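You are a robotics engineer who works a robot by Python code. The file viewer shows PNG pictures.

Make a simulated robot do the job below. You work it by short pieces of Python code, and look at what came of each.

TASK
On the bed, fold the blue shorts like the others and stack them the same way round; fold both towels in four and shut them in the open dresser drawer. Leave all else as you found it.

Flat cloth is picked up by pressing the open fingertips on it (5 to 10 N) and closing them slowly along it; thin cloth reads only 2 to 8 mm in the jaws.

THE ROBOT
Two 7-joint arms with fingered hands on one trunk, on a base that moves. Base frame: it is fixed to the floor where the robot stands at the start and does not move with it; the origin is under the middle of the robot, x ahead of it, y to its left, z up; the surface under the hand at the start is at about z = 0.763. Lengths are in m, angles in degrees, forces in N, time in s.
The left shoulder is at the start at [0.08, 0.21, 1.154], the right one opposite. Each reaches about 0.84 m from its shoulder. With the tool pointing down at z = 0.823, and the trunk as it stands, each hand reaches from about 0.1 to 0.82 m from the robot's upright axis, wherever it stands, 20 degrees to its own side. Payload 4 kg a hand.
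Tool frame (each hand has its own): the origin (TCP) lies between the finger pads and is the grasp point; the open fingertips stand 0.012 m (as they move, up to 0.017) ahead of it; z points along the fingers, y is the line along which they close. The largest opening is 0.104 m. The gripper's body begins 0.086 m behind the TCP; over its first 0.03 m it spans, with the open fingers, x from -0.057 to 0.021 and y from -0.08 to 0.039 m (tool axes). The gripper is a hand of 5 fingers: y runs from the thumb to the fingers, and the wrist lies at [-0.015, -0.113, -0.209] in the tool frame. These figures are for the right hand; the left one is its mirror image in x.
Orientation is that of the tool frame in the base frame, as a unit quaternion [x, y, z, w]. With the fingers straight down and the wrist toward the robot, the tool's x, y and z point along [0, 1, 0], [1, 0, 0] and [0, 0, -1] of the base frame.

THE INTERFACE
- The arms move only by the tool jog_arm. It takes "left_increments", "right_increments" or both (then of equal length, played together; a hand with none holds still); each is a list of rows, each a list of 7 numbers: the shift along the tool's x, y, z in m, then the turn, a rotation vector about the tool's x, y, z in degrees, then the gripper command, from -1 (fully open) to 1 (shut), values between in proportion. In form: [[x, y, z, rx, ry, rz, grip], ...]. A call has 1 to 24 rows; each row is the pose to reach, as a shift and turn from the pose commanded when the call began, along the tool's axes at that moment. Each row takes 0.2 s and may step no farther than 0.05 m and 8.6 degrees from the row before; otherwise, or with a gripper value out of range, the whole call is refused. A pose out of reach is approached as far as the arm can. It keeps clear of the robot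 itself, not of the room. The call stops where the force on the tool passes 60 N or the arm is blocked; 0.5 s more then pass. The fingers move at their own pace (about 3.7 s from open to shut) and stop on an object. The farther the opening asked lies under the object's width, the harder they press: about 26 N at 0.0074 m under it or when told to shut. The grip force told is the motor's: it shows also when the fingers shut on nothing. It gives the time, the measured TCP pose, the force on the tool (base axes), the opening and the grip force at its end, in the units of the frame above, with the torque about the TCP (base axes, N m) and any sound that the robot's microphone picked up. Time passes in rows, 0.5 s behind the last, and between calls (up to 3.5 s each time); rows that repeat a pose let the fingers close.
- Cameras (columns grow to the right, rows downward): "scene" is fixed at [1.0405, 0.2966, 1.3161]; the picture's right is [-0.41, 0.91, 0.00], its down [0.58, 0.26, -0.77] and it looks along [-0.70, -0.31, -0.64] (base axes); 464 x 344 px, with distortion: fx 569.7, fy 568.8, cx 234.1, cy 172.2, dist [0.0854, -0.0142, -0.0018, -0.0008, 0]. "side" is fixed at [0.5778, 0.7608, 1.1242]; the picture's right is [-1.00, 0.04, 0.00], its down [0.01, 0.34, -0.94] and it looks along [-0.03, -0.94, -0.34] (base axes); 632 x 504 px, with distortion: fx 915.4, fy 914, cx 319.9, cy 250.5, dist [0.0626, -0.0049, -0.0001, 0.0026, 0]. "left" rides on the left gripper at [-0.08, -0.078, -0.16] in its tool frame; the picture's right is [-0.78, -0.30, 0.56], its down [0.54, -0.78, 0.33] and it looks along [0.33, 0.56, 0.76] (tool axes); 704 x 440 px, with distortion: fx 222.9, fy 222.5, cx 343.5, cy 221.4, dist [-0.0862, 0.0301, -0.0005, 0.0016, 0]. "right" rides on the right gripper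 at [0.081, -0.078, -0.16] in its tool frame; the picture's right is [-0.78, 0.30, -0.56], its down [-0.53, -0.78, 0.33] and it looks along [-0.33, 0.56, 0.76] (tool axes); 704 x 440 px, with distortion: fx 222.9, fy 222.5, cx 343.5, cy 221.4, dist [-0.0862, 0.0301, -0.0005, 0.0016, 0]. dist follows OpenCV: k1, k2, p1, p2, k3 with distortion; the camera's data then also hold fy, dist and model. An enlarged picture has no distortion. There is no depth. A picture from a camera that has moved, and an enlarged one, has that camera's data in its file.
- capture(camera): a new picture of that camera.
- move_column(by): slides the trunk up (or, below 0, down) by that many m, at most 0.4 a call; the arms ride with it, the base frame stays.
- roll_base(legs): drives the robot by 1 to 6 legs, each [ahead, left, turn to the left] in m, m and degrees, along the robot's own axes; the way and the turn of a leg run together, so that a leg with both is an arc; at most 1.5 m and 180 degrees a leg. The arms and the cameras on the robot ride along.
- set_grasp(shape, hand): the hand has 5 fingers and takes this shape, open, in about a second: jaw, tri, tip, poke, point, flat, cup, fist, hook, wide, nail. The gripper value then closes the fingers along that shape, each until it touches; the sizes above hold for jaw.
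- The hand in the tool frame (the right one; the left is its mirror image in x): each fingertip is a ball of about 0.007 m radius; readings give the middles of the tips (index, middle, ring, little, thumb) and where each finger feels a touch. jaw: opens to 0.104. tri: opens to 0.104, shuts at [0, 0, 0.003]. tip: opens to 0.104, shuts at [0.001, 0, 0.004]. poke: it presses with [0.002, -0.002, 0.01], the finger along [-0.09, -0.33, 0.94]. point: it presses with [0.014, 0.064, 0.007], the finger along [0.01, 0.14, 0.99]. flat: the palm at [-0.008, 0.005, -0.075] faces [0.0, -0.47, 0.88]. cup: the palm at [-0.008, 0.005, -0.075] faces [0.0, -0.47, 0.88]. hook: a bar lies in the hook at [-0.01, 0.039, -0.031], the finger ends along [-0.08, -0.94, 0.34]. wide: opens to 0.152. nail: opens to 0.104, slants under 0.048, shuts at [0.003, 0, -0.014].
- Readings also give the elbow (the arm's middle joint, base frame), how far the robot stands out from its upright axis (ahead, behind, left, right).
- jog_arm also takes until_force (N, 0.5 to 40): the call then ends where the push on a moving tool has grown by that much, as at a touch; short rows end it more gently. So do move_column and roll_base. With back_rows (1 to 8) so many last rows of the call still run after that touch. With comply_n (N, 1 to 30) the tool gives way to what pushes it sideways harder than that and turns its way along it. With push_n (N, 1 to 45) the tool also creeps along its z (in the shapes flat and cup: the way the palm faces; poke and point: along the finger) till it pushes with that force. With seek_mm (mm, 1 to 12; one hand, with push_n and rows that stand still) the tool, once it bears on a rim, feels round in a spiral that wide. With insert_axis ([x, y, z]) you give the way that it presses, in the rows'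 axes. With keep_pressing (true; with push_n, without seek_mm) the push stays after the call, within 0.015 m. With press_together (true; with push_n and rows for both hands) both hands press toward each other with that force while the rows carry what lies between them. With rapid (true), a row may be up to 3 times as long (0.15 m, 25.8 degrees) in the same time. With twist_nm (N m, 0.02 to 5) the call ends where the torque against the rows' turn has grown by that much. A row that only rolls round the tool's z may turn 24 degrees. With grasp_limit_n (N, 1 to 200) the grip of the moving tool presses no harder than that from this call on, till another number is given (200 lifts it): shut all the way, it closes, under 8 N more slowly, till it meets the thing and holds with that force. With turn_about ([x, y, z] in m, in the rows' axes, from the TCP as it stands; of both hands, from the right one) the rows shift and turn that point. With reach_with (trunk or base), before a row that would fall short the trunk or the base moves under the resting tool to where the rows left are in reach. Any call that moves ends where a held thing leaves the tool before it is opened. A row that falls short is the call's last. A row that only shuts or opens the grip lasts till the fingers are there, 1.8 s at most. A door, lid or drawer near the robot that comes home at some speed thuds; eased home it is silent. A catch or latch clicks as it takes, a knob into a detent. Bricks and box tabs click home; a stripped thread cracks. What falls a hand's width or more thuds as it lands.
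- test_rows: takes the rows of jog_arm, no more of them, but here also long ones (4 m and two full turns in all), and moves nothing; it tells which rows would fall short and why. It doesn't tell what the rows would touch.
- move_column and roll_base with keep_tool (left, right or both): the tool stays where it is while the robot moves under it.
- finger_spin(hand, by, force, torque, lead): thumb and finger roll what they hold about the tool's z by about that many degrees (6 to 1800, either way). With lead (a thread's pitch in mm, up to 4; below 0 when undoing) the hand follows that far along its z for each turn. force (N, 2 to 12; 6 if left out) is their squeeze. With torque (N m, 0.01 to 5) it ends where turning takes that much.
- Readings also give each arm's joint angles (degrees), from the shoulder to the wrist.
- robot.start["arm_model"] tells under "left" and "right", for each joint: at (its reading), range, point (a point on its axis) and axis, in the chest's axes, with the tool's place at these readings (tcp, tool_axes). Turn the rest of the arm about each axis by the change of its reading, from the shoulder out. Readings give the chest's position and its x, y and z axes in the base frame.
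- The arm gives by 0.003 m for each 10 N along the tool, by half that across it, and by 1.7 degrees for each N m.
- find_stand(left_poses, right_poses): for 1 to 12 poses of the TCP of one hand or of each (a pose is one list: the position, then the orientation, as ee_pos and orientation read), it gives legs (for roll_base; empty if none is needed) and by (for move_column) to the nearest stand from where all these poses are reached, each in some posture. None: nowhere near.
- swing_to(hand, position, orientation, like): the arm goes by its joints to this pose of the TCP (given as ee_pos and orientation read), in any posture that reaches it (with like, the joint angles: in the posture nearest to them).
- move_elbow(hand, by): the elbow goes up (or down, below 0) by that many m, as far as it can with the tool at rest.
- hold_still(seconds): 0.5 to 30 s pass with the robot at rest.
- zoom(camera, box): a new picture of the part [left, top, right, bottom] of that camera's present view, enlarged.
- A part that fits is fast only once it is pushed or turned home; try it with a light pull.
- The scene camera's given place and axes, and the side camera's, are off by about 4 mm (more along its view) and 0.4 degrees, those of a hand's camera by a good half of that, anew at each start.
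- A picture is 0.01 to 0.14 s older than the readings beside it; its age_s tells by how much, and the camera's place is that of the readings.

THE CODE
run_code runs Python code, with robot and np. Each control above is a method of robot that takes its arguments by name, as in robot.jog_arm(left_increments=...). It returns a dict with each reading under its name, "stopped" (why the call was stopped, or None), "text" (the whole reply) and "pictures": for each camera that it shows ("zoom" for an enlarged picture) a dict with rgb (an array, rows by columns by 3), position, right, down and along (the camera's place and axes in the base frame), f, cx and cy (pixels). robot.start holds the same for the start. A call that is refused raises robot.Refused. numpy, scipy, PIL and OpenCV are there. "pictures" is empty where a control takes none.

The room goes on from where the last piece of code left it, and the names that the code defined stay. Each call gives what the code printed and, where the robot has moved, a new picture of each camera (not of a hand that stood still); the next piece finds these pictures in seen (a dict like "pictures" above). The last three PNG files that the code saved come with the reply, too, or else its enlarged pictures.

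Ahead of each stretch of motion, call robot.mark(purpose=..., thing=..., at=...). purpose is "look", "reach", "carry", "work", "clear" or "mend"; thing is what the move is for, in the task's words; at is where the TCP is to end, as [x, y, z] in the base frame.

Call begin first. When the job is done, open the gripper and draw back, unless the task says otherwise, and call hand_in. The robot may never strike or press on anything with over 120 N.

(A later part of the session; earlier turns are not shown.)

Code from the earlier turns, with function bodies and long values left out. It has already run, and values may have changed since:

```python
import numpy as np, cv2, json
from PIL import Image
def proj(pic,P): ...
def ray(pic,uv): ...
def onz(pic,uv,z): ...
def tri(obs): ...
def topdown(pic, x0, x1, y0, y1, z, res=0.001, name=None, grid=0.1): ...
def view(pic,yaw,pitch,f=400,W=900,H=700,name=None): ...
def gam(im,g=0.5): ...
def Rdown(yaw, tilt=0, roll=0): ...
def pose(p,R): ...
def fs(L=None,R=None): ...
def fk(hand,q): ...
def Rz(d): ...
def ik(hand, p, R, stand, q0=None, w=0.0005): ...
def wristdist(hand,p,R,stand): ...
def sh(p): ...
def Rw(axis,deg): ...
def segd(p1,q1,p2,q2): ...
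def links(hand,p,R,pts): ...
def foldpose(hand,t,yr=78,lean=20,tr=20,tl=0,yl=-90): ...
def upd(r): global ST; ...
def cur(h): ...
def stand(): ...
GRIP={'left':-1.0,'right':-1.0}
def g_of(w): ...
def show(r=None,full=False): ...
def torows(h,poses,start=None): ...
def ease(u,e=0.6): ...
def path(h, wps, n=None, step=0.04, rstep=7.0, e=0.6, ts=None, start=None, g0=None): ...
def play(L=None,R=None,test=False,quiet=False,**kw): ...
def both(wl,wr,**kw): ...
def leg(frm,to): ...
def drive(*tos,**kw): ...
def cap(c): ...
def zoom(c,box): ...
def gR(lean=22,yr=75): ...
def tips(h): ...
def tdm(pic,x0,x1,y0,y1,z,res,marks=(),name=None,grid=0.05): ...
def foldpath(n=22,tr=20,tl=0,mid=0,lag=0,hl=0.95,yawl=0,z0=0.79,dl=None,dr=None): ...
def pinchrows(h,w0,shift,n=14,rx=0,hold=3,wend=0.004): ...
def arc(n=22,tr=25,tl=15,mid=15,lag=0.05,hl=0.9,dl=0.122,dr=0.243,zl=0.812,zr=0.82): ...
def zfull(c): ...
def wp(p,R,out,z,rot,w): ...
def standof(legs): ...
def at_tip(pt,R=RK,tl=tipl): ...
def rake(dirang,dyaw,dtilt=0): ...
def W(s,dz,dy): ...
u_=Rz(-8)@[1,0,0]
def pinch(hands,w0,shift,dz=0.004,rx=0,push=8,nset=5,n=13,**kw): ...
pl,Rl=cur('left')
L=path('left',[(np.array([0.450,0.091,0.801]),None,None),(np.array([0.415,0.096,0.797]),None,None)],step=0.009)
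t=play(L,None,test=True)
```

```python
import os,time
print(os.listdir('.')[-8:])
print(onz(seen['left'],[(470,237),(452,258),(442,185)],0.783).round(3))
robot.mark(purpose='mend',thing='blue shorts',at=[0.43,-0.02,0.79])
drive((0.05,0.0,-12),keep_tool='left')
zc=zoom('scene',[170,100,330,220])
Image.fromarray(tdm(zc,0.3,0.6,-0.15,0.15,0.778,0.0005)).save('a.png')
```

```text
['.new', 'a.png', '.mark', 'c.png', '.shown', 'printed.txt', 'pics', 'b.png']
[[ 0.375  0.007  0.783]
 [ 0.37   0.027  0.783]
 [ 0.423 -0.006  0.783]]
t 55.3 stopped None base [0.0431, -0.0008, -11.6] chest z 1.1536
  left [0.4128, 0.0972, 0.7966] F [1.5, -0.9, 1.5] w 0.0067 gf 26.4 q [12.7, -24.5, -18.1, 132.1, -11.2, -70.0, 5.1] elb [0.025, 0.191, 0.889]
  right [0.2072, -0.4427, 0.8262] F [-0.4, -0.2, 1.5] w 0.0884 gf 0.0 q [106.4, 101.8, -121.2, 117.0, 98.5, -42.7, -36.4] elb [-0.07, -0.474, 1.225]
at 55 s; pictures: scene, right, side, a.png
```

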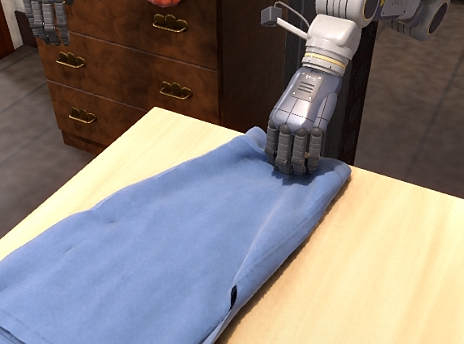

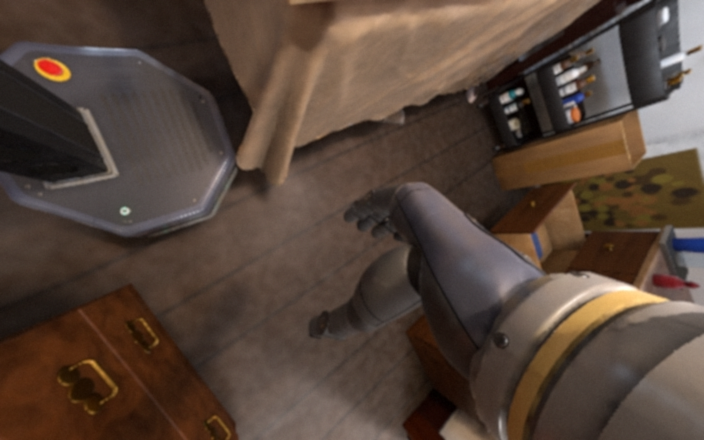

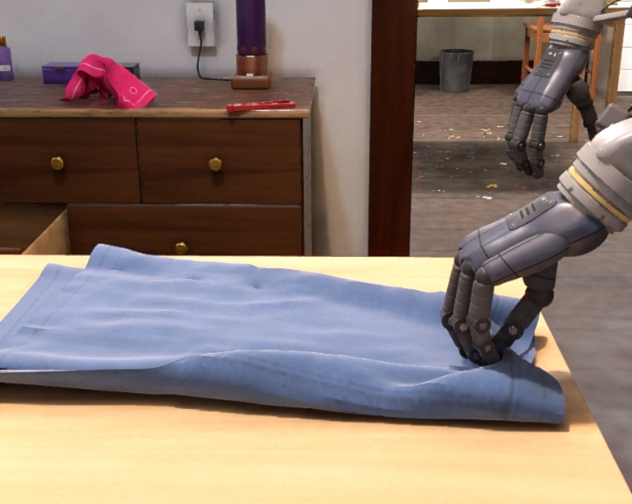

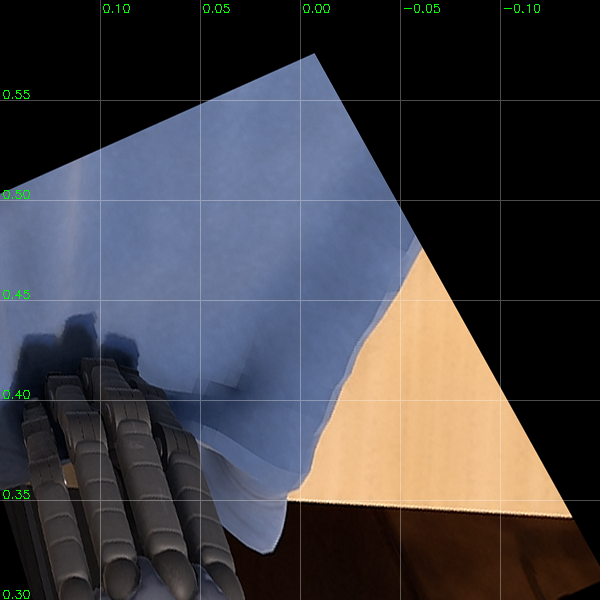

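```python
RP=Rdown(75,tilt=25)
th_l=np.array([0,-0.008,0.003])
tgt=np.array([0.432,-0.006,0.783])
hov=tgt+np.array([0,-0.012,0.022])
R=path('right',[(np.array([0.33,-0.26,0.87]),Rdown(50,tilt=5),0.2),(hov-RP@th_l+[0,-0.03,0.03],RP,0.95),(hov-RP@th_l,RP,0.95)],step=0.03)
print(len(R));t=play(None,R,test=True)
if 'every row' in t['text']:
    play(None,R);print(tips('right').round(3))
    zr=zoom('right',[200,120,440,380]);Image.fromarray(zr['rgb']).save('b.png');Image.fromarray(gam(tdm(zr,0.33,0.55,-0.1,0.12,0.778,0.0004,[tgt]),0.7)).save('a.png')
```

```text
22
every row is in reach
right fingertips at the last pose, as now bent (base frame): [[0.441, 0.037, 0.828], [0.457, 0.033, 0.828], [0.473, 0.028, 0.832], [0.486, 0.016, 0.846], [0.423, -0.057, 0.784]]
t 60.4 stopped None base [0.0434, -0.0007, -11.6] chest z 1.1536
  left [0.4137, 0.0982, 0.7962] F [1.1, -0.2, -0.8] w 0.0067 gf 26.5 q [12.6, -24.7, -18.2, 132.2, -11.4, -69.9, 5.2] elb [0.025, 0.191, 0.889]
  right [0.4341, -0.0113, 0.8101] F [-1.3, -0.3, 1.7] w 0.0014 gf 0.1 q [40.9, 57.5, -106.2, 95.3, 104.3, -28.6, -56.9] elb [0.222, -0.44, 0.997]
   | right joints allow a turn about the tool's z of: [10.0, -160.0]
[[ 0.431 -0.001  0.811]
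 [ 0.447 -0.004  0.81 ]
 [ 0.462 -0.011  0.814]
 [ 0.477 -0.018  0.825]
 [ 0.433 -0.019  0.804]]
at 61 s; pictures: scene, right, side, b.png, a.png
```

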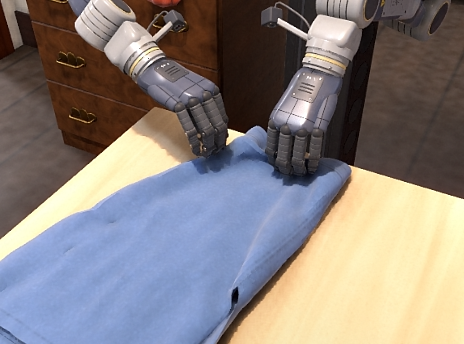

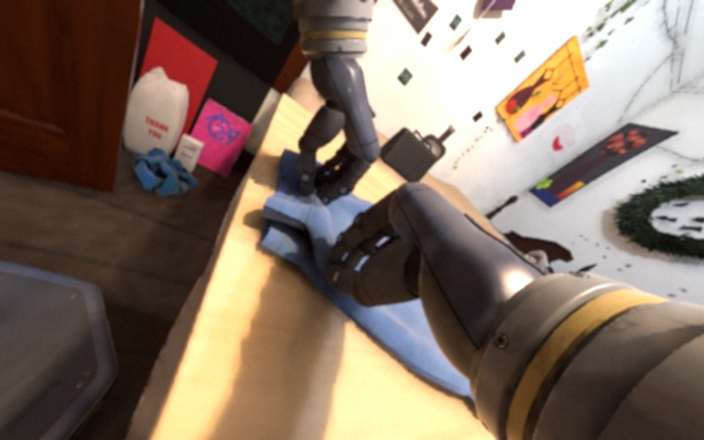

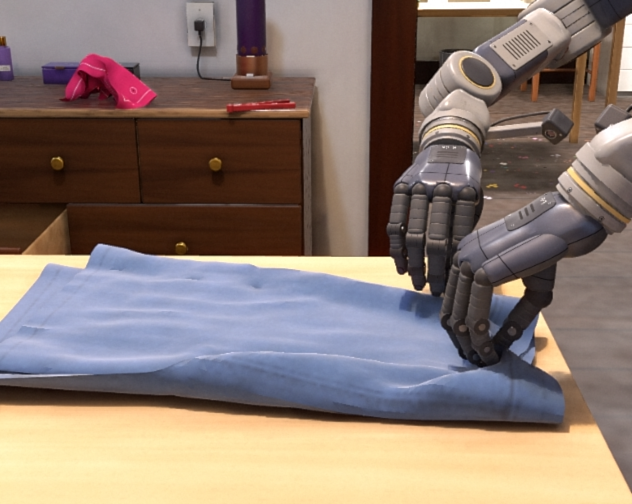

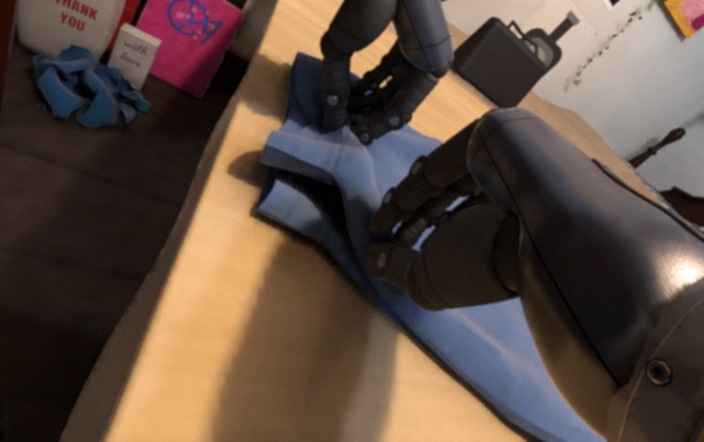

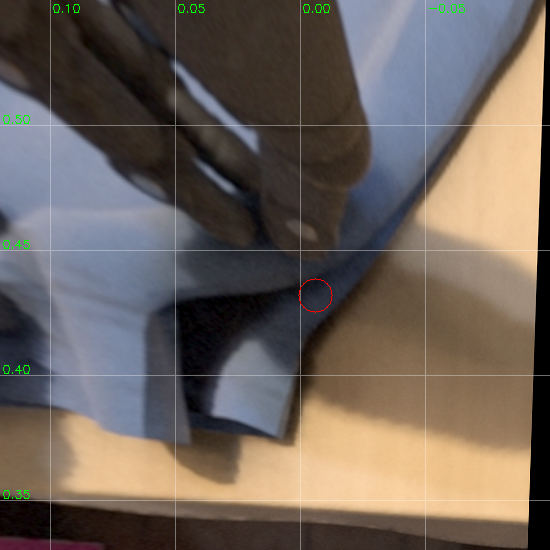

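```python
tgt=np.array([0.421,0.004,0.7845])
R=path('right',[(tgt-RP@th_l+[0,-0.004,0.004],None,None),(tgt-RP@th_l,None,None)],n=4);R+=[R[-1]]*4
play(None,R,push_n=4.5)
pl,Rl=cur('left');pr,Rr=cur('right')
L=path('left',[(pl+[-0.060,0.004,0.002],None,None)],n=10,e=0.4);R=path('right',[(pr+[-0.069,0.002,0],None,None)],n=10,e=0.4)
t=play(L,R,test=True)
if 'every row' in t['text']:
    play(L,R)
    zl=zoom('left',[250,0,560,400]);a=tdm(cap('scene'),0.25,0.9,-0.25,0.3,0.783,0.001);b=tdm(zl,0.25,0.9,-0.25,0.3,0.783,0.001)
    Image.fromarray(np.hstack([a,b])).save('a.png')
    zr=zoom('right',[200,120,440,380]);Image.fromarray(zr['rgb']).save('b.png')
```

```text
t 62.4 stopped None base [0.0434, -0.0007, -11.6] chest z 1.1536
  left [0.4137, 0.0982, 0.7962] F [1.1, 0.0, -0.9] w 0.0067 gf 26.0 q [12.6, -24.7, -18.2, 132.2, -11.4, -69.9, 5.2] elb [0.025, 0.191, 0.889]
  right [0.4217, 0.0064, 0.7961] F [-0.1, -1.5, 0.1] w 0.0025 gf 0.0 q [39.1, 56.0, -108.9, 95.5, 100.4, -24.6, -54.0] elb [0.227, -0.432, 0.991]
   | left_mean force: [1.14, 0.04, -0.8]
   | right_mean force: [-1.04, -1.57, 0.33]
   | right joints allow a turn about the tool's z of: [0.0, -170.0]
every row is in reach
left fingertips at the last pose, as now bent (base frame): [[0.363, 0.092, 0.795], [0.365, 0.111, 0.796], [0.364, 0.128, 0.798], [0.367, 0.142, 0.811], [0.353, 0.1, 0.799]]
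right fingertips at the last pose, as now bent (base frame): [[0.349, 0.019, 0.795], [0.366, 0.015, 0.796], [0.381, 0.009, 0.799], [0.395, 0.002, 0.811], [0.351, 0.002, 0.789]]
t 65.3 stopped None base [0.0434, -0.0007, -11.6] chest z 1.1538
  left [0.3536, 0.1021, 0.7986] F [2.7, 0.6, 0.0] w 0.0061 gf 25.9 q [9.2, -43.0, -18.1, 139.0, -16.9, -58.9, 7.3] elb [-0.051, 0.203, 0.947]
  right [0.3531, 0.0082, 0.7962] F [0.2, -1.0, 0.3] w 0.0014 gf 0.0 q [44.8, 59.1, -121.9, 107.8, 81.1, -14.5, -35.0] elb [0.213, -0.453, 1.009]
   | left joints allow a turn about the tool's z of: [90.0, -10.0]
   | right joints allow a turn about the tool's z of: [0.0, 0.0]
at 66 s; pictures: scene, right, left, side, a.png, b.png
```

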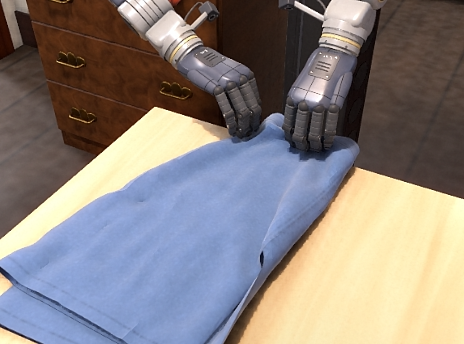

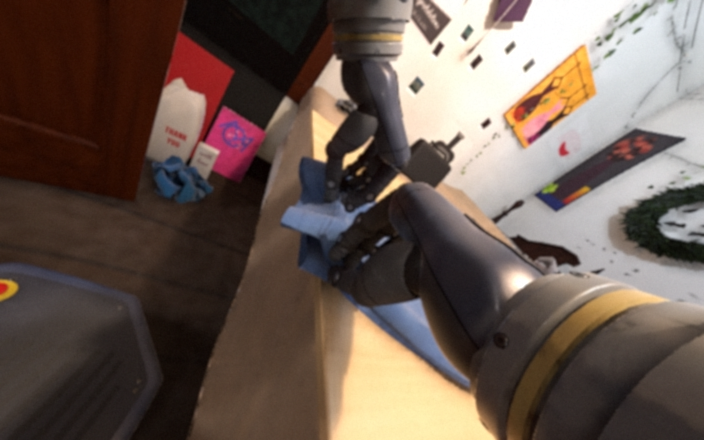

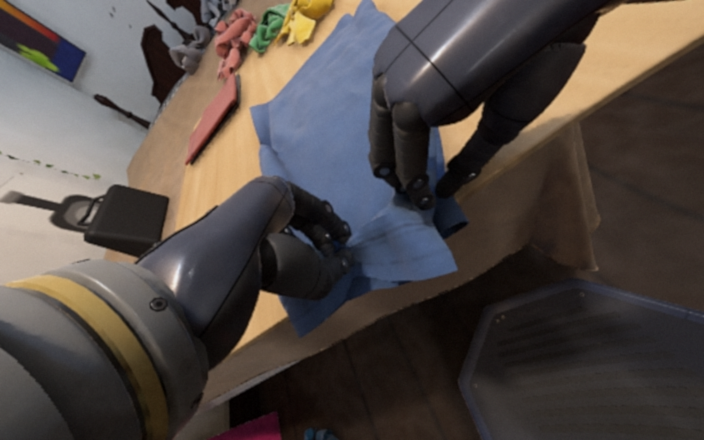

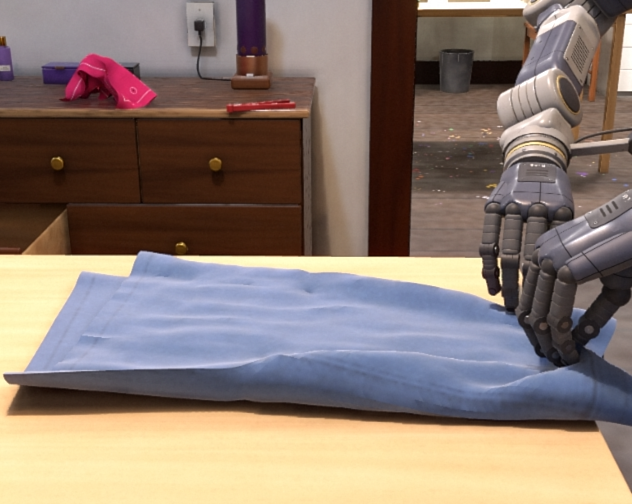

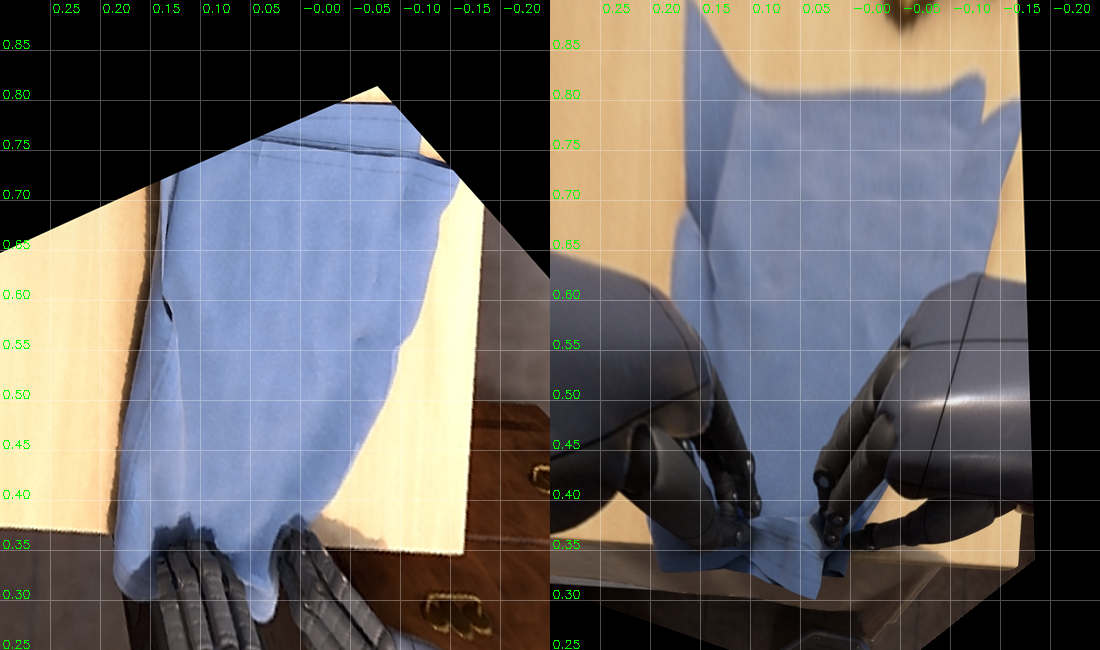

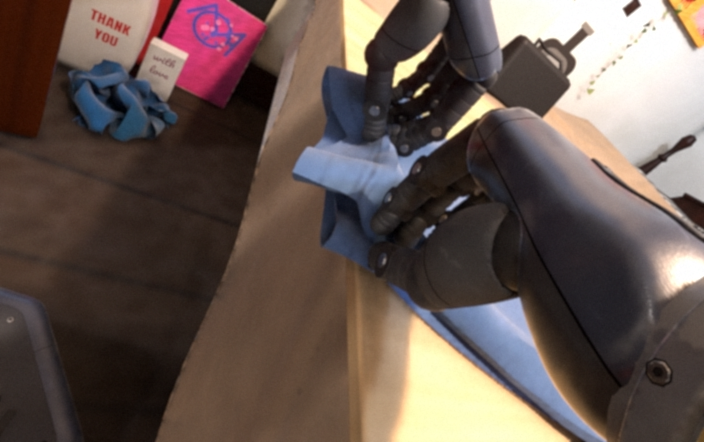

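```python
print('door',onz(seen['right'],[(135,199),(0,170)],0.0).round(3))
robot.mark(purpose='mend',thing='blue shorts',at=[0.337,0.103,0.85])
pl,Rl=cur('left');pr,Rr=cur('right')
p1=pl+[-0.017,0.001,0.0]
L=path('left',[(p1,None,1.0),(p1+[0,0,0.002],None,g_of(0.028)),(p1+[0.01,0.02,0.05],None,g_of(0.045)),(p1+[0.04,0.04,0.085],Rdown(-15,tilt=8),g_of(0.055))],n=17,ts=[3,9,13,17],e=0)
R=path('right',[(pr+[0,-0.02,0.03],None,0.7),(np.array([0.39,-0.08,0.88]),Rdown(12,tilt=15),g_of(0.055))],n=17,ts=[4,17],e=0.3)
t=play(L,R,test=True)
if 'every row' in t['text']:
    play(L,R)
```

```text
door [[ 0.009  0.746 -0.   ]
 [-0.286  0.689  0.   ]]
left hand would fall short: row 12, 13, 14, 15, 16, 17 (row 12: the arm would meet the robot's body; short by 0.016 m and 0.0 degrees; the last pose is in reach with the trunk moved by 0.05 m; with reach_with the robot looks for a place from which the rows are in reach)
left fingertips at the last pose, as now bent (base frame): [[0.385, 0.131, 0.881], [0.389, 0.15, 0.882], [0.39, 0.168, 0.883], [0.393, 0.182, 0.896], [0.376, 0.141, 0.884]]
right fingertips at the last pose, as now bent (base frame): [[0.397, -0.072, 0.877], [0.402, -0.088, 0.878], [0.404, -0.104, 0.882], [0.406, -0.12, 0.894], [0.382, -0.081, 0.874]]
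at 66 s; pictures: scene, side
```

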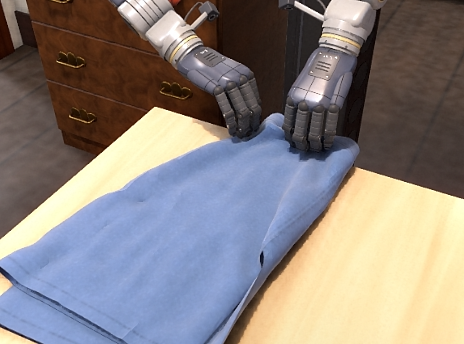

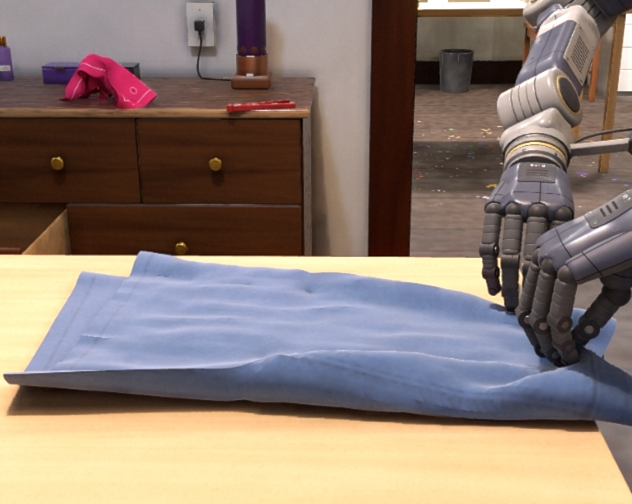

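```python
L=path('left',[(p1,None,1.0),(p1+[0,0,0.002],None,g_of(0.028)),(p1+[0.02,0.003,0.035],None,g_of(0.045)),(p1+[0.085,0.012,0.07],Rdown(-10,tilt=3),g_of(0.055))],n=17,ts=[3,9,13,17],e=0)
R=path('right',[(pr+[0,-0.02,0.03],None,0.7),(np.array([0.42,-0.10,0.87]),Rdown(12,tilt=12),g_of(0.055))],n=17,ts=[4,17],e=0.3)
t=play(L,R,test=True)
if 'every row' in t['text']:
    play(L,R)
    zl=zoom('left',[250,100,600,440]);Image.fromarray(zl['rgb']).save('b.png')
    a=tdm(cap('scene'),0.25,0.9,-0.25,0.3,0.783,0.001);b=tdm(cap('left'),0.25,0.9,-0.25,0.3,0.783,0.001);c=tdm(cap('right'),0.25,0.9,-0.25,0.3,0.783,0.001)
    Image.fromarray(np.hstack([a,b,c])).save('a.png')
```

```text
left hand would fall short: row 13, 14, 15, 16, 17 (row 13: the arm would meet the robot's body; short by 0.005 m and 0.0 degrees; another posture of the arm reaches the last pose; with reach_with the robot looks for a place from which the rows are in reach)
left fingertips at the last pose, as now bent (base frame): [[0.431, 0.104, 0.865], [0.433, 0.123, 0.866], [0.433, 0.141, 0.868], [0.436, 0.155, 0.881], [0.421, 0.113, 0.869]]
right fingertips at the last pose, as now bent (base frame): [[0.427, -0.092, 0.867], [0.432, -0.108, 0.868], [0.434, -0.124, 0.872], [0.437, -0.14, 0.884], [0.412, -0.101, 0.865]]
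at 66 s; pictures: scene, side
```

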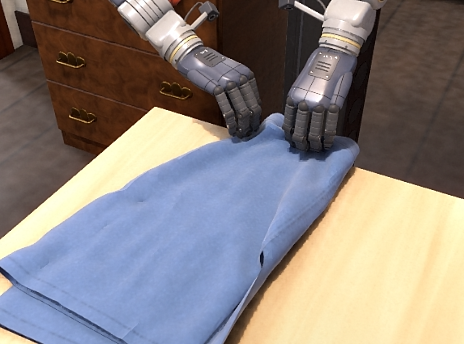

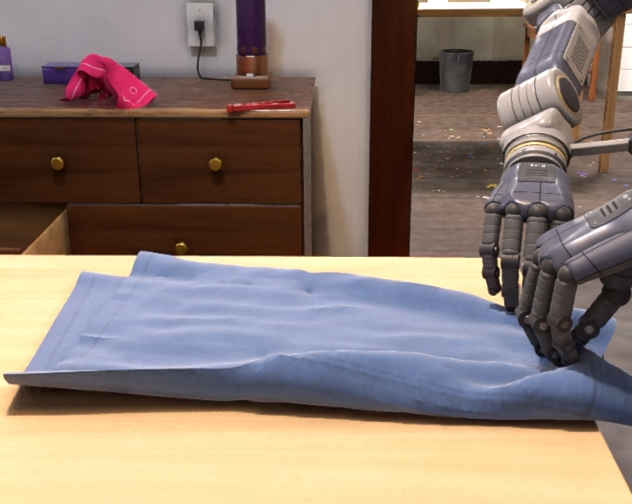

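```python
L=path('left',[(p1,None,1.0),(p1+[0,0,0.003],None,g_of(0.03)),(p1+[0.004,0,0.014],None,g_of(0.045))],n=12,ts=[3,9,12],e=0)
R=path('right',[(pr+[0,-0.02,0.02],None,0.7),(np.array([0.385,-0.12,0.825]),Rdown(25,tilt=22),g_of(0.05))],n=12,ts=[3,12],e=0.3)
t=play(L,R,test=True)
if 'every row' in t['text']:
    play(L,R)
    show(upd(robot.move_column(by=0.07)))
    robot.mark(purpose='reach',thing='blue shorts',at=[0.335,0.16,0.785])
    drive((-0.09,0.10,-3))
    a=tdm(cap('scene'),0.25,0.9,-0.25,0.3,0.783,0.001);b=tdm(cap('left'),0.25,0.9,-0.25,0.3,0.783,0.001);c=tdm(cap('right'),0.25,0.9,-0.25,0.3,0.783,0.001)
    Image.fromarray(np.hstack([a,b,c])).save('a.png')
```

```text
every row is in reach
left fingertips at the last pose, as now bent (base frame): [[0.35, 0.092, 0.809], [0.352, 0.111, 0.81], [0.351, 0.129, 0.812], [0.354, 0.143, 0.825], [0.34, 0.101, 0.813]]
right fingertips at the last pose, as now bent (base frame): [[0.391, -0.11, 0.823], [0.399, -0.125, 0.825], [0.404, -0.14, 0.828], [0.409, -0.156, 0.84], [0.379, -0.123, 0.819]]
t 69.1 stopped None base [0.0434, -0.0007, -11.6] chest z 1.1534
  left [0.3398, 0.103, 0.8129] F [-1.1, 0.8, -0.5] w 0.0445 gf 0.1 q [8.8, -46.6, -19.7, 142.6, -19.4, -59.1, 7.9] elb [-0.063, 0.205, 0.961]
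  right [0.3854, -0.1195, 0.8249] F [-0.2, -0.4, 0.5] w 0.0495 gf 0.2 q [97.9, 39.0, -140.7, 127.8, 2.8, -38.7, 24.1] elb [0.003, -0.409, 0.93]
   | left joints allow a turn about the tool's z of: [90.0, -10.0]
   | right joints allow a turn about the tool's z of: [0.0, -70.0]
t 70.5 stopped None base [0.0434, -0.0007, -11.6] chest z 1.2236
  left [0.3395, 0.103, 0.8821] F [0.3, 1.3, 0.5] w 0.0445 gf 0.0 q [9.0, -46.8, -19.7, 142.4, -19.3, -58.8, 7.8] elb [-0.064, 0.205, 1.032]
  right [0.3853, -0.1194, 0.8938] F [0.0, 0.1, -0.5] w 0.0497 gf 0.1 q [98.1, 38.9, -140.9, 127.6, 2.7, -38.6, 24.0] elb [0.003, -0.409, 1.0]
t 72.4 stopped None base [-0.0909, 0.1006, -3.0] chest z 1.2236
  left [0.1855, 0.2491, 0.8828] F [-0.1, 1.4, 0.1] w 0.0445 gf 0.1 q [9.0, -46.8, -19.8, 142.5, -19.3, -58.9, 7.8] elb [-0.228, 0.288, 1.032]
  right [0.2639, 0.0366, 0.8949] F [0.1, -1.2, -0.4] w 0.0497 gf 0.0 q [98.1, 38.9, -141.0, 127.7, 2.6, -38.7, 24.0] elb [-0.07, -0.308, 1.0]
at 72 s; pictures: scene, right, left, side, a.png
```

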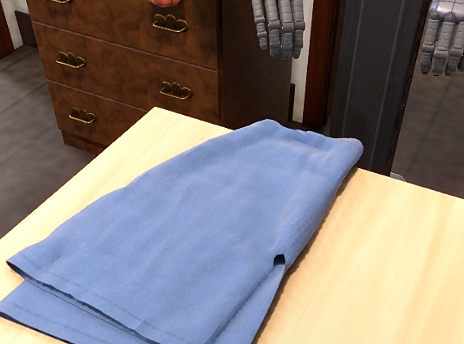

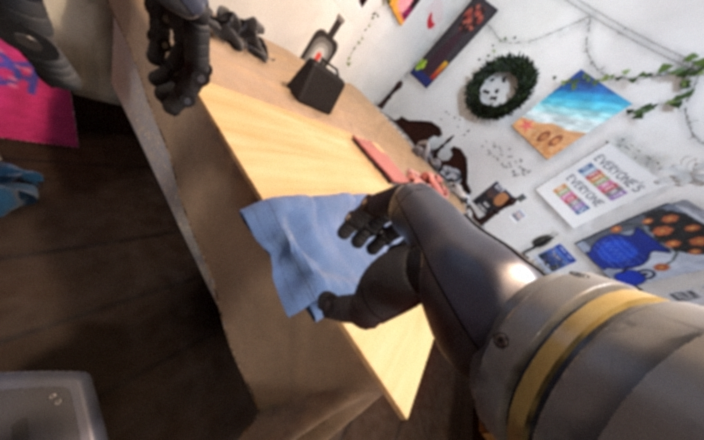

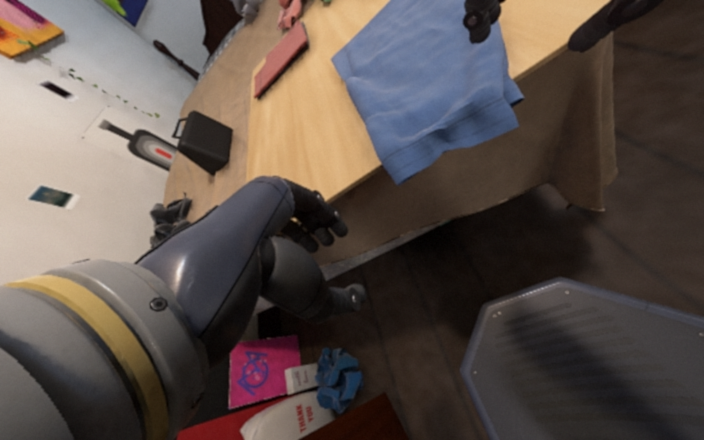

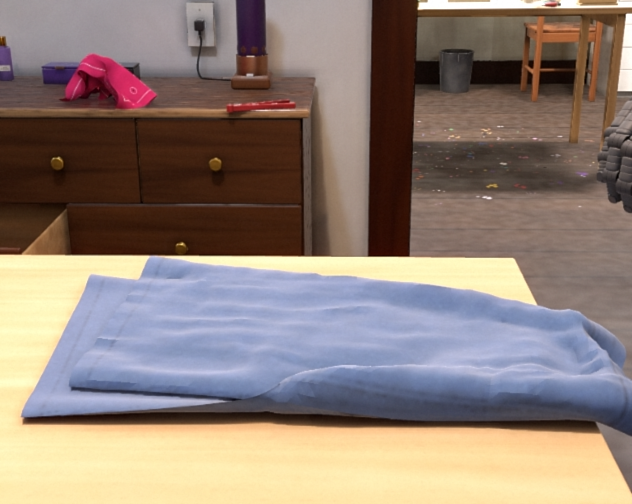

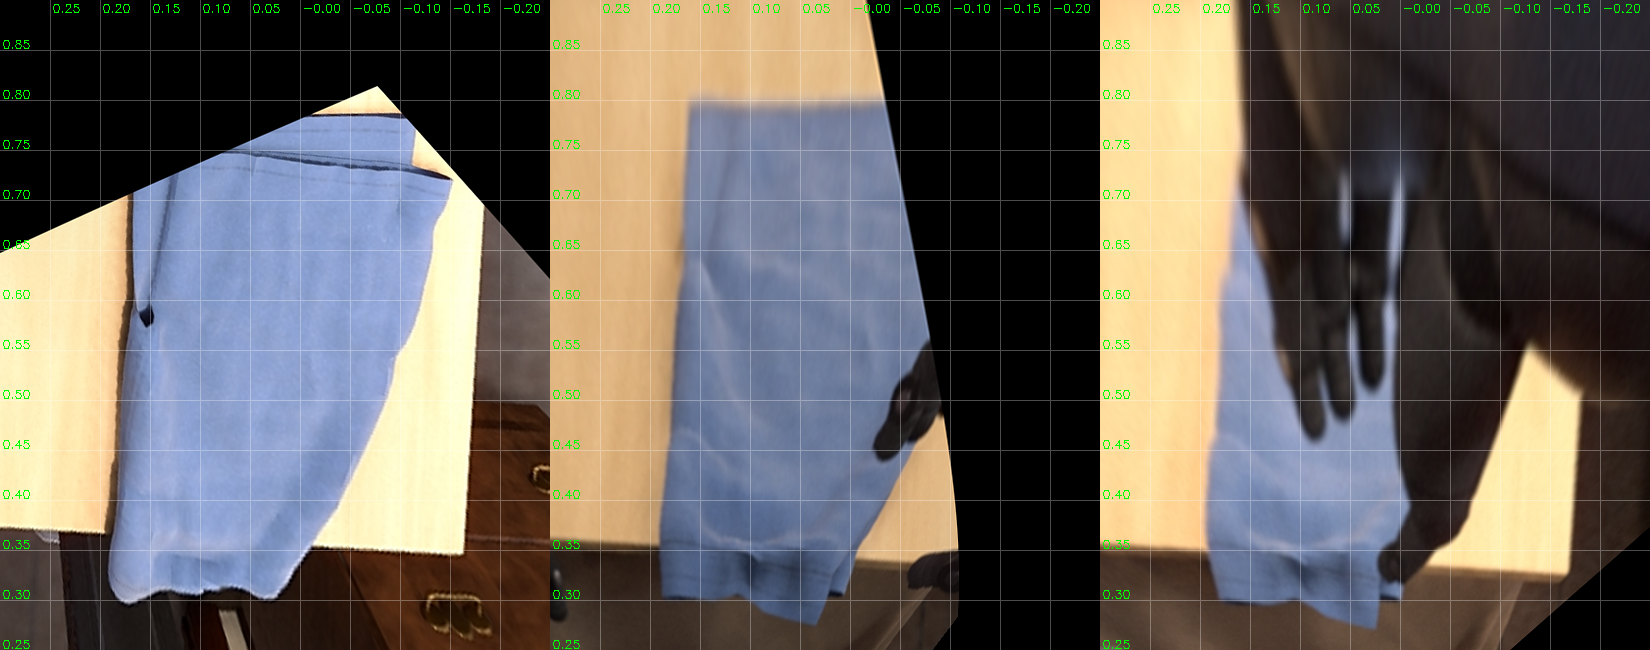

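```python
print('top corner',tri([(seen['scene'],(7,261)),(seen['side'],(150,258))]))
print('top inner',onz(seen['side'],[(72,386),(23,415),(91,276)],0.779).round(3))
robot.mark(purpose='mend',thing='blue shorts',at=[0.695,-0.125,0.79])
drive((0.045,-0.02,-5))
RR=Rdown(8)
pr=np.array([0.695,-0.122,0.812])
R=path('right',[(np.array([0.60,-0.125,0.87]),Rdown(12,tilt=6),g_of(0.042)),(pr,RR,None)],step=0.03)
t=play(None,R,test=True)
if 'every row' in t['text']:
    play(None,R)
    zr=zoom('right',[230,130,440,380]);Image.fromarray(gam(tdm(zr,0.6,0.85,-0.22,0.03,0.781,0.0005,tips('right')),0.7)).save('a.png')
```

```text
top corner (array([ 0.72451296, -0.14404359,  0.79098037]), array([0.001, 0.001]))
top inner [[ 0.75   0.111  0.779]
 [ 0.776  0.155  0.779]
 [ 0.783 -0.127  0.779]]
t 78.5 stopped stopped in leg 1: the robot was blocked (the scanner: something stands in the base's way); the commanded pose is now the measured one base [0.046, -0.0158, -5.3] chest z 1.2236
  left [0.3246, 0.1243, 0.8826] F [-0.7, 0.9, -0.7] w 0.0445 gf 0.0 q [9.0, -46.8, -19.8, 142.5, -19.3, -58.9, 7.8] elb [-0.088, 0.179, 1.032]
  right [0.3951, -0.0911, 0.8945] F [-1.8, 0.8, 0.6] w 0.0497 gf 0.1 q [98.1, 38.8, -141.0, 127.7, 2.6, -38.7, 24.0] elb [0.048, -0.422, 1.0]
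   | stops so far: 1
   | stopped in leg 1: the robot was blocked (the scanner: something stands in the base's way); the commanded pose is now the measured one
every row is in reach
right fingertips at the last pose, as now bent (base frame): [[0.726, -0.112, 0.809], [0.729, -0.129, 0.809], [0.731, -0.145, 0.813], [0.736, -0.16, 0.825], [0.663, -0.127, 0.81]]
t 81.6 stopped None base [0.046, -0.0158, -5.3] chest z 1.2243
  left [0.3252, 0.1246, 0.8825] F [-0.6, 1.4, -0.3] w 0.0445 gf 0.1 q [8.9, -47.2, -19.7, 142.5, -19.4, -58.5, 7.8] elb [-0.089, 0.18, 1.034]
  right [0.6955, -0.1223, 0.8123] F [-0.7, 0.3, 1.3] w 0.0421 gf 0.2 q [11.1, 54.5, -66.9, 51.2, 31.6, -49.8, 29.1] elb [0.331, -0.315, 1.044]
   | right joints allow a turn about the tool's z of: [70.0, -60.0]
   | stops so far: 1
at 82 s; pictures: scene, right, left, side, a.png
```

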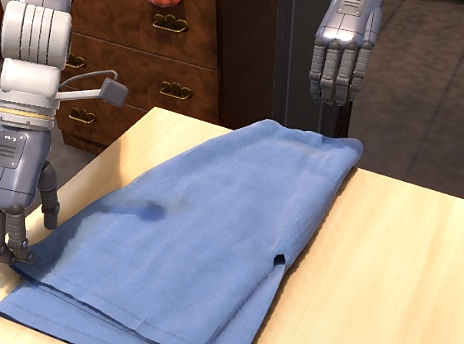

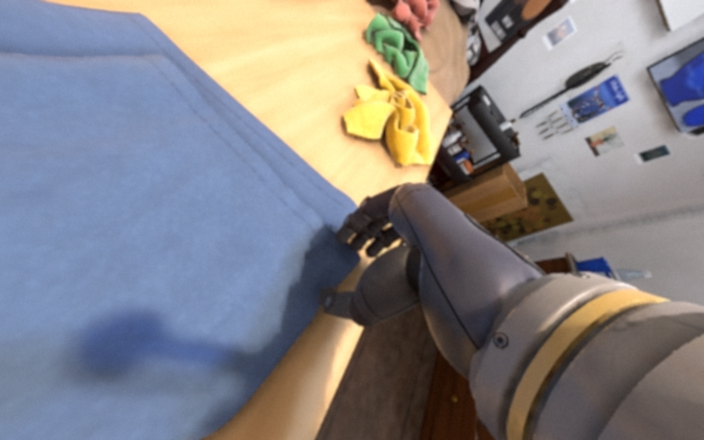

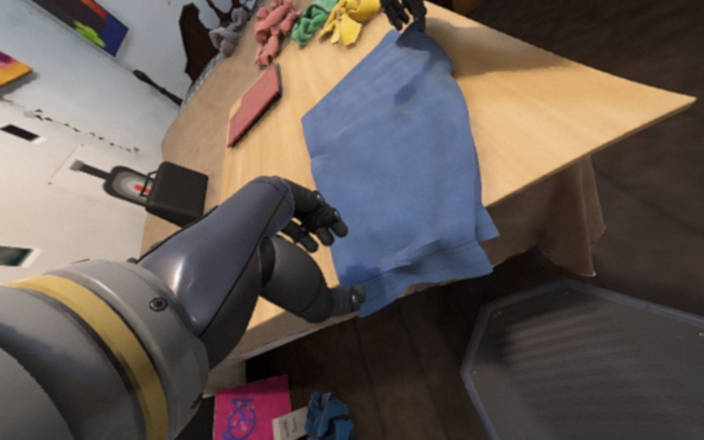

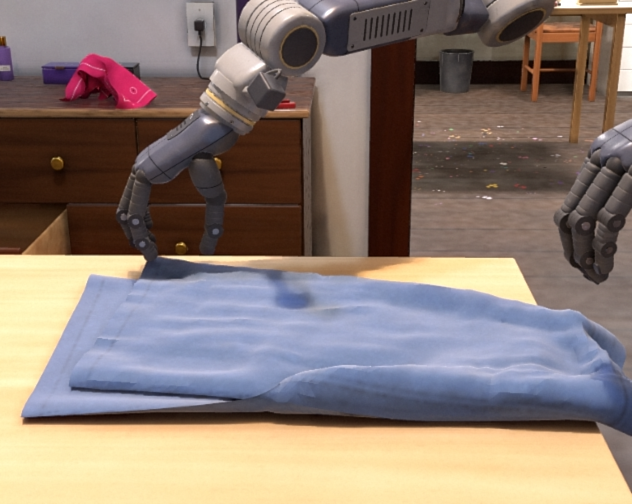

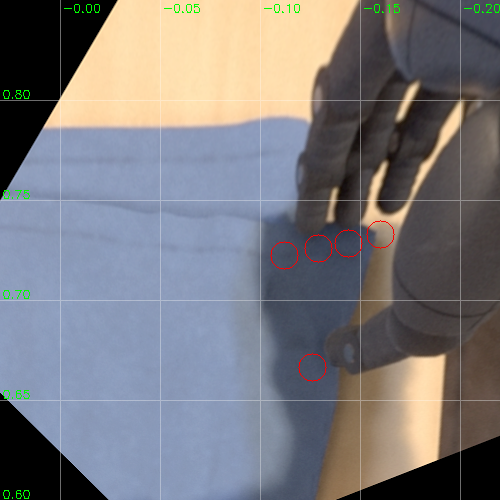

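```python
pr,Rr=cur('right')
play(None,path('right',[(np.array([0.695,-0.125,0.793]),None,None)],n=3),quiet=True)
pinch(['right'],0.042,-0.008,dz=0.004,rx=-1.5,push=7,nset=4,n=10)
pr,Rr=cur('right');PG=pr.copy()
robot.mark(purpose='mend',thing='blue shorts',at=list(pr+[0.05,0.025,0.01]))
R=path('right',[(pr+[0.006,0.003,0.022],Rdown(10,tilt=3),None),(pr+[0.035,0.017,0.028],Rdown(14,tilt=10),None)],step=0.009)
t=play(None,R,test=True)
if 'every row' in t['text']:
    play(None,R)
    a=tdm(cap('scene'),0.25,0.9,-0.25,0.3,0.783,0.001);b=tdm(zoom('left',[280,0,560,340]),0.25,0.9,-0.25,0.3,0.783,0.001)
    Image.fromarray(np.hstack([a,b])).save('a.png')
```

```text
t 87.6 stopped None base [0.046, -0.0158, -5.3] chest z 1.2243
  left [0.3248, 0.1249, 0.8826] F [0.4, 0.9, 0.1] w 0.0445 gf 0.1 q [8.9, -47.0, -19.7, 142.4, -19.3, -58.6, 7.8] elb [-0.088, 0.179, 1.033]
  right [0.6898, -0.125, 0.7885] F [3.3, -2.3, 8.4] w 0.0076 gf 25.8 q [12.2, 50.9, -67.3, 51.2, 27.4, -45.1, 30.4] elb [0.318, -0.316, 1.029]
   | left_mean force: [0.35, 0.92, 0.17]
   | right_mean force: [3.63, -2.24, 7.91]
   | right joints allow a turn about the tool's z of: [70.0, -60.0]
   | stops so far: 1
right [[0.0045, 0.0128, 0.0048], [-0.0113, 0.0126, 0.004], [-0.0262, 0.0053, 0.0004], [-0.0418, 0.0077, -0.012], [0.0013, -0.0016, 0.0001]]
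every row is in reach
right fingertips at the last pose, as now bent (base frame): [[0.735, -0.102, 0.809], [0.737, -0.117, 0.809], [0.735, -0.134, 0.811], [0.738, -0.149, 0.824], [0.721, -0.109, 0.811]]
t 89.5 stopped None base [0.046, -0.0158, -5.3] chest z 1.2243
  left [0.3252, 0.1246, 0.8826] F [0.1, 0.2, 0.3] w 0.0445 gf 0.1 q [8.9, -47.1, -19.7, 142.5, -19.3, -58.5, 7.8] elb [-0.089, 0.18, 1.034]
  right [0.7225, -0.1093, 0.8108] F [-1.3, -0.6, -0.9] w 0.0016 gf 25.7 q [10.5, 52.6, -65.8, 48.1, 29.8, -36.3, 24.1] elb [0.326, -0.311, 1.035]
   | right joints allow a turn about the tool's z of: [70.0, -10.0]
   | stops so far: 1
at 90 s; pictures: scene, right, side, a.png
```

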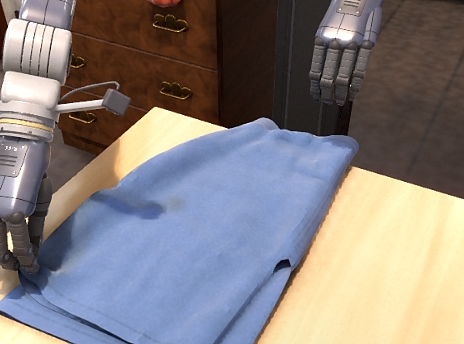

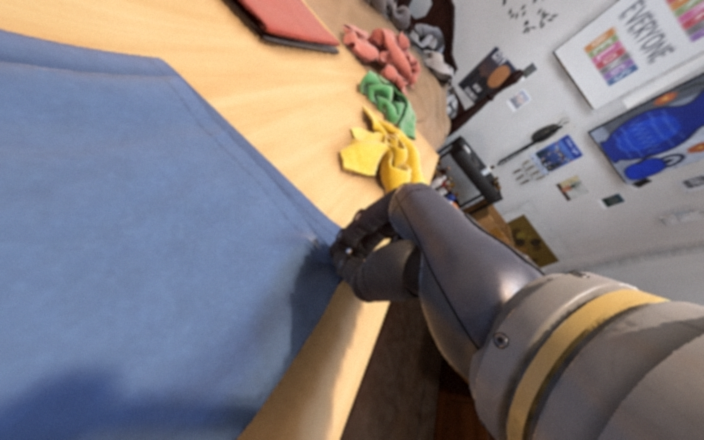

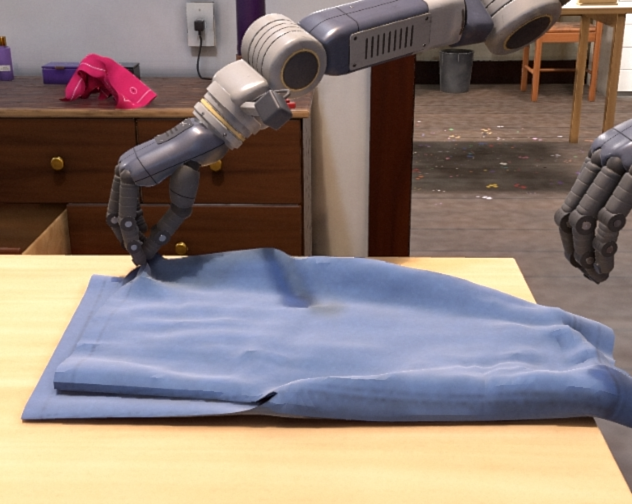

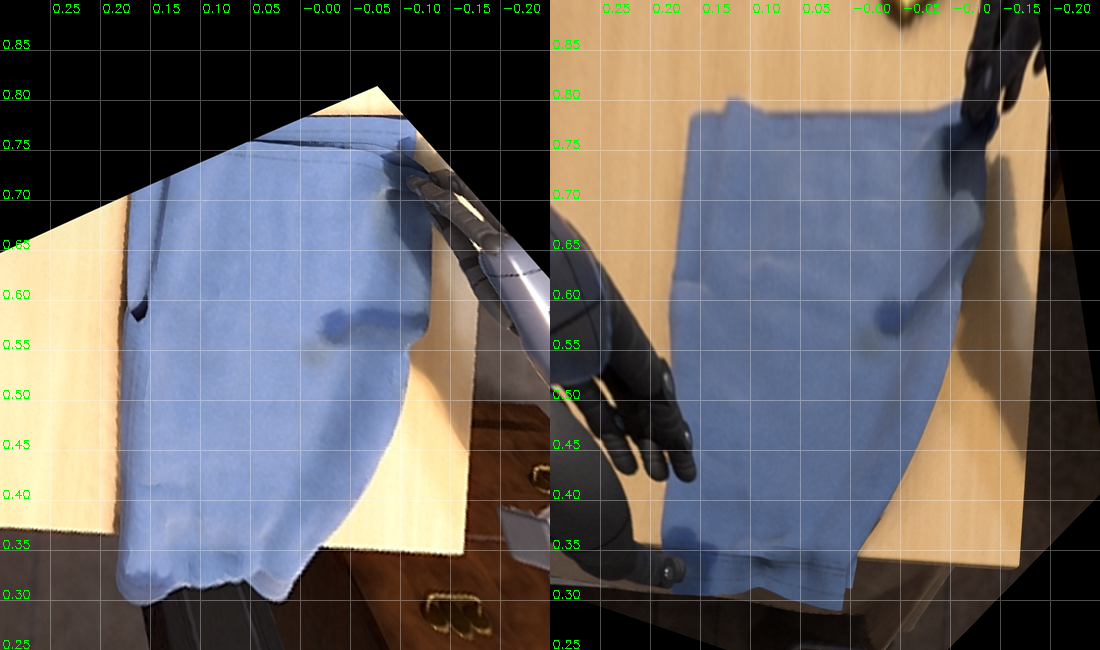

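```python
pr,Rr=cur('right')
e=np.array([0.745,-0.099,0.797])
R=path('right',[(e+[-0.004,-0.002,0.009],Rdown(15,tilt=16),1),(e,None,1),(e+[0.002,0,0.003],None,g_of(0.022)),(e+[-0.01,-0.005,0.05],Rdown(15,tilt=16),g_of(0.04)),(np.array([0.62,-0.16,0.90]),Rdown(18,tilt=18),g_of(0.05))],n=19,ts=[4,6,11,14,19],e=0.1)
t=play(None,R,test=True)
if 'every row' in t['text']:
    play(None,R)
    a=tdm(cap('scene'),0.25,0.9,-0.25,0.3,0.783,0.001);zl=zoom('left',[280,0,560,340]);b=tdm(zl,0.25,0.9,-0.25,0.3,0.783,0.001)
    Image.fromarray(np.hstack([a,b])).save('a.png');Image.fromarray(zoom('left',[320,190,530,340])['rgb']).save('b.png')
```

```text
every row is in reach
right fingertips at the last pose, as now bent (base frame): [[0.629, -0.15, 0.898], [0.63, -0.169, 0.9], [0.631, -0.185, 0.901], [0.634, -0.201, 0.913], [0.623, -0.158, 0.902]]
t 94.2 stopped None base [0.046, -0.0158, -5.3] chest z 1.2235
  left [0.3249, 0.1241, 0.8827] F [-0.8, 0.6, 0.4] w 0.0445 gf 0.0 q [9.0, -46.8, -19.8, 142.5, -19.3, -58.9, 7.8] elb [-0.088, 0.179, 1.032]
  right [0.6201, -0.1599, 0.9004] F [2.3, 0.7, 0.2] w 0.0499 gf 0.1 q [44.2, 40.4, -75.3, 92.1, 25.6, -47.5, 17.1] elb [0.216, -0.387, 0.992]
   | right joints allow a turn about the tool's z of: [190.0, -180.0]
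   | stops so far: 1
at 94 s; pictures: scene, right, side, a.png, b.png
```

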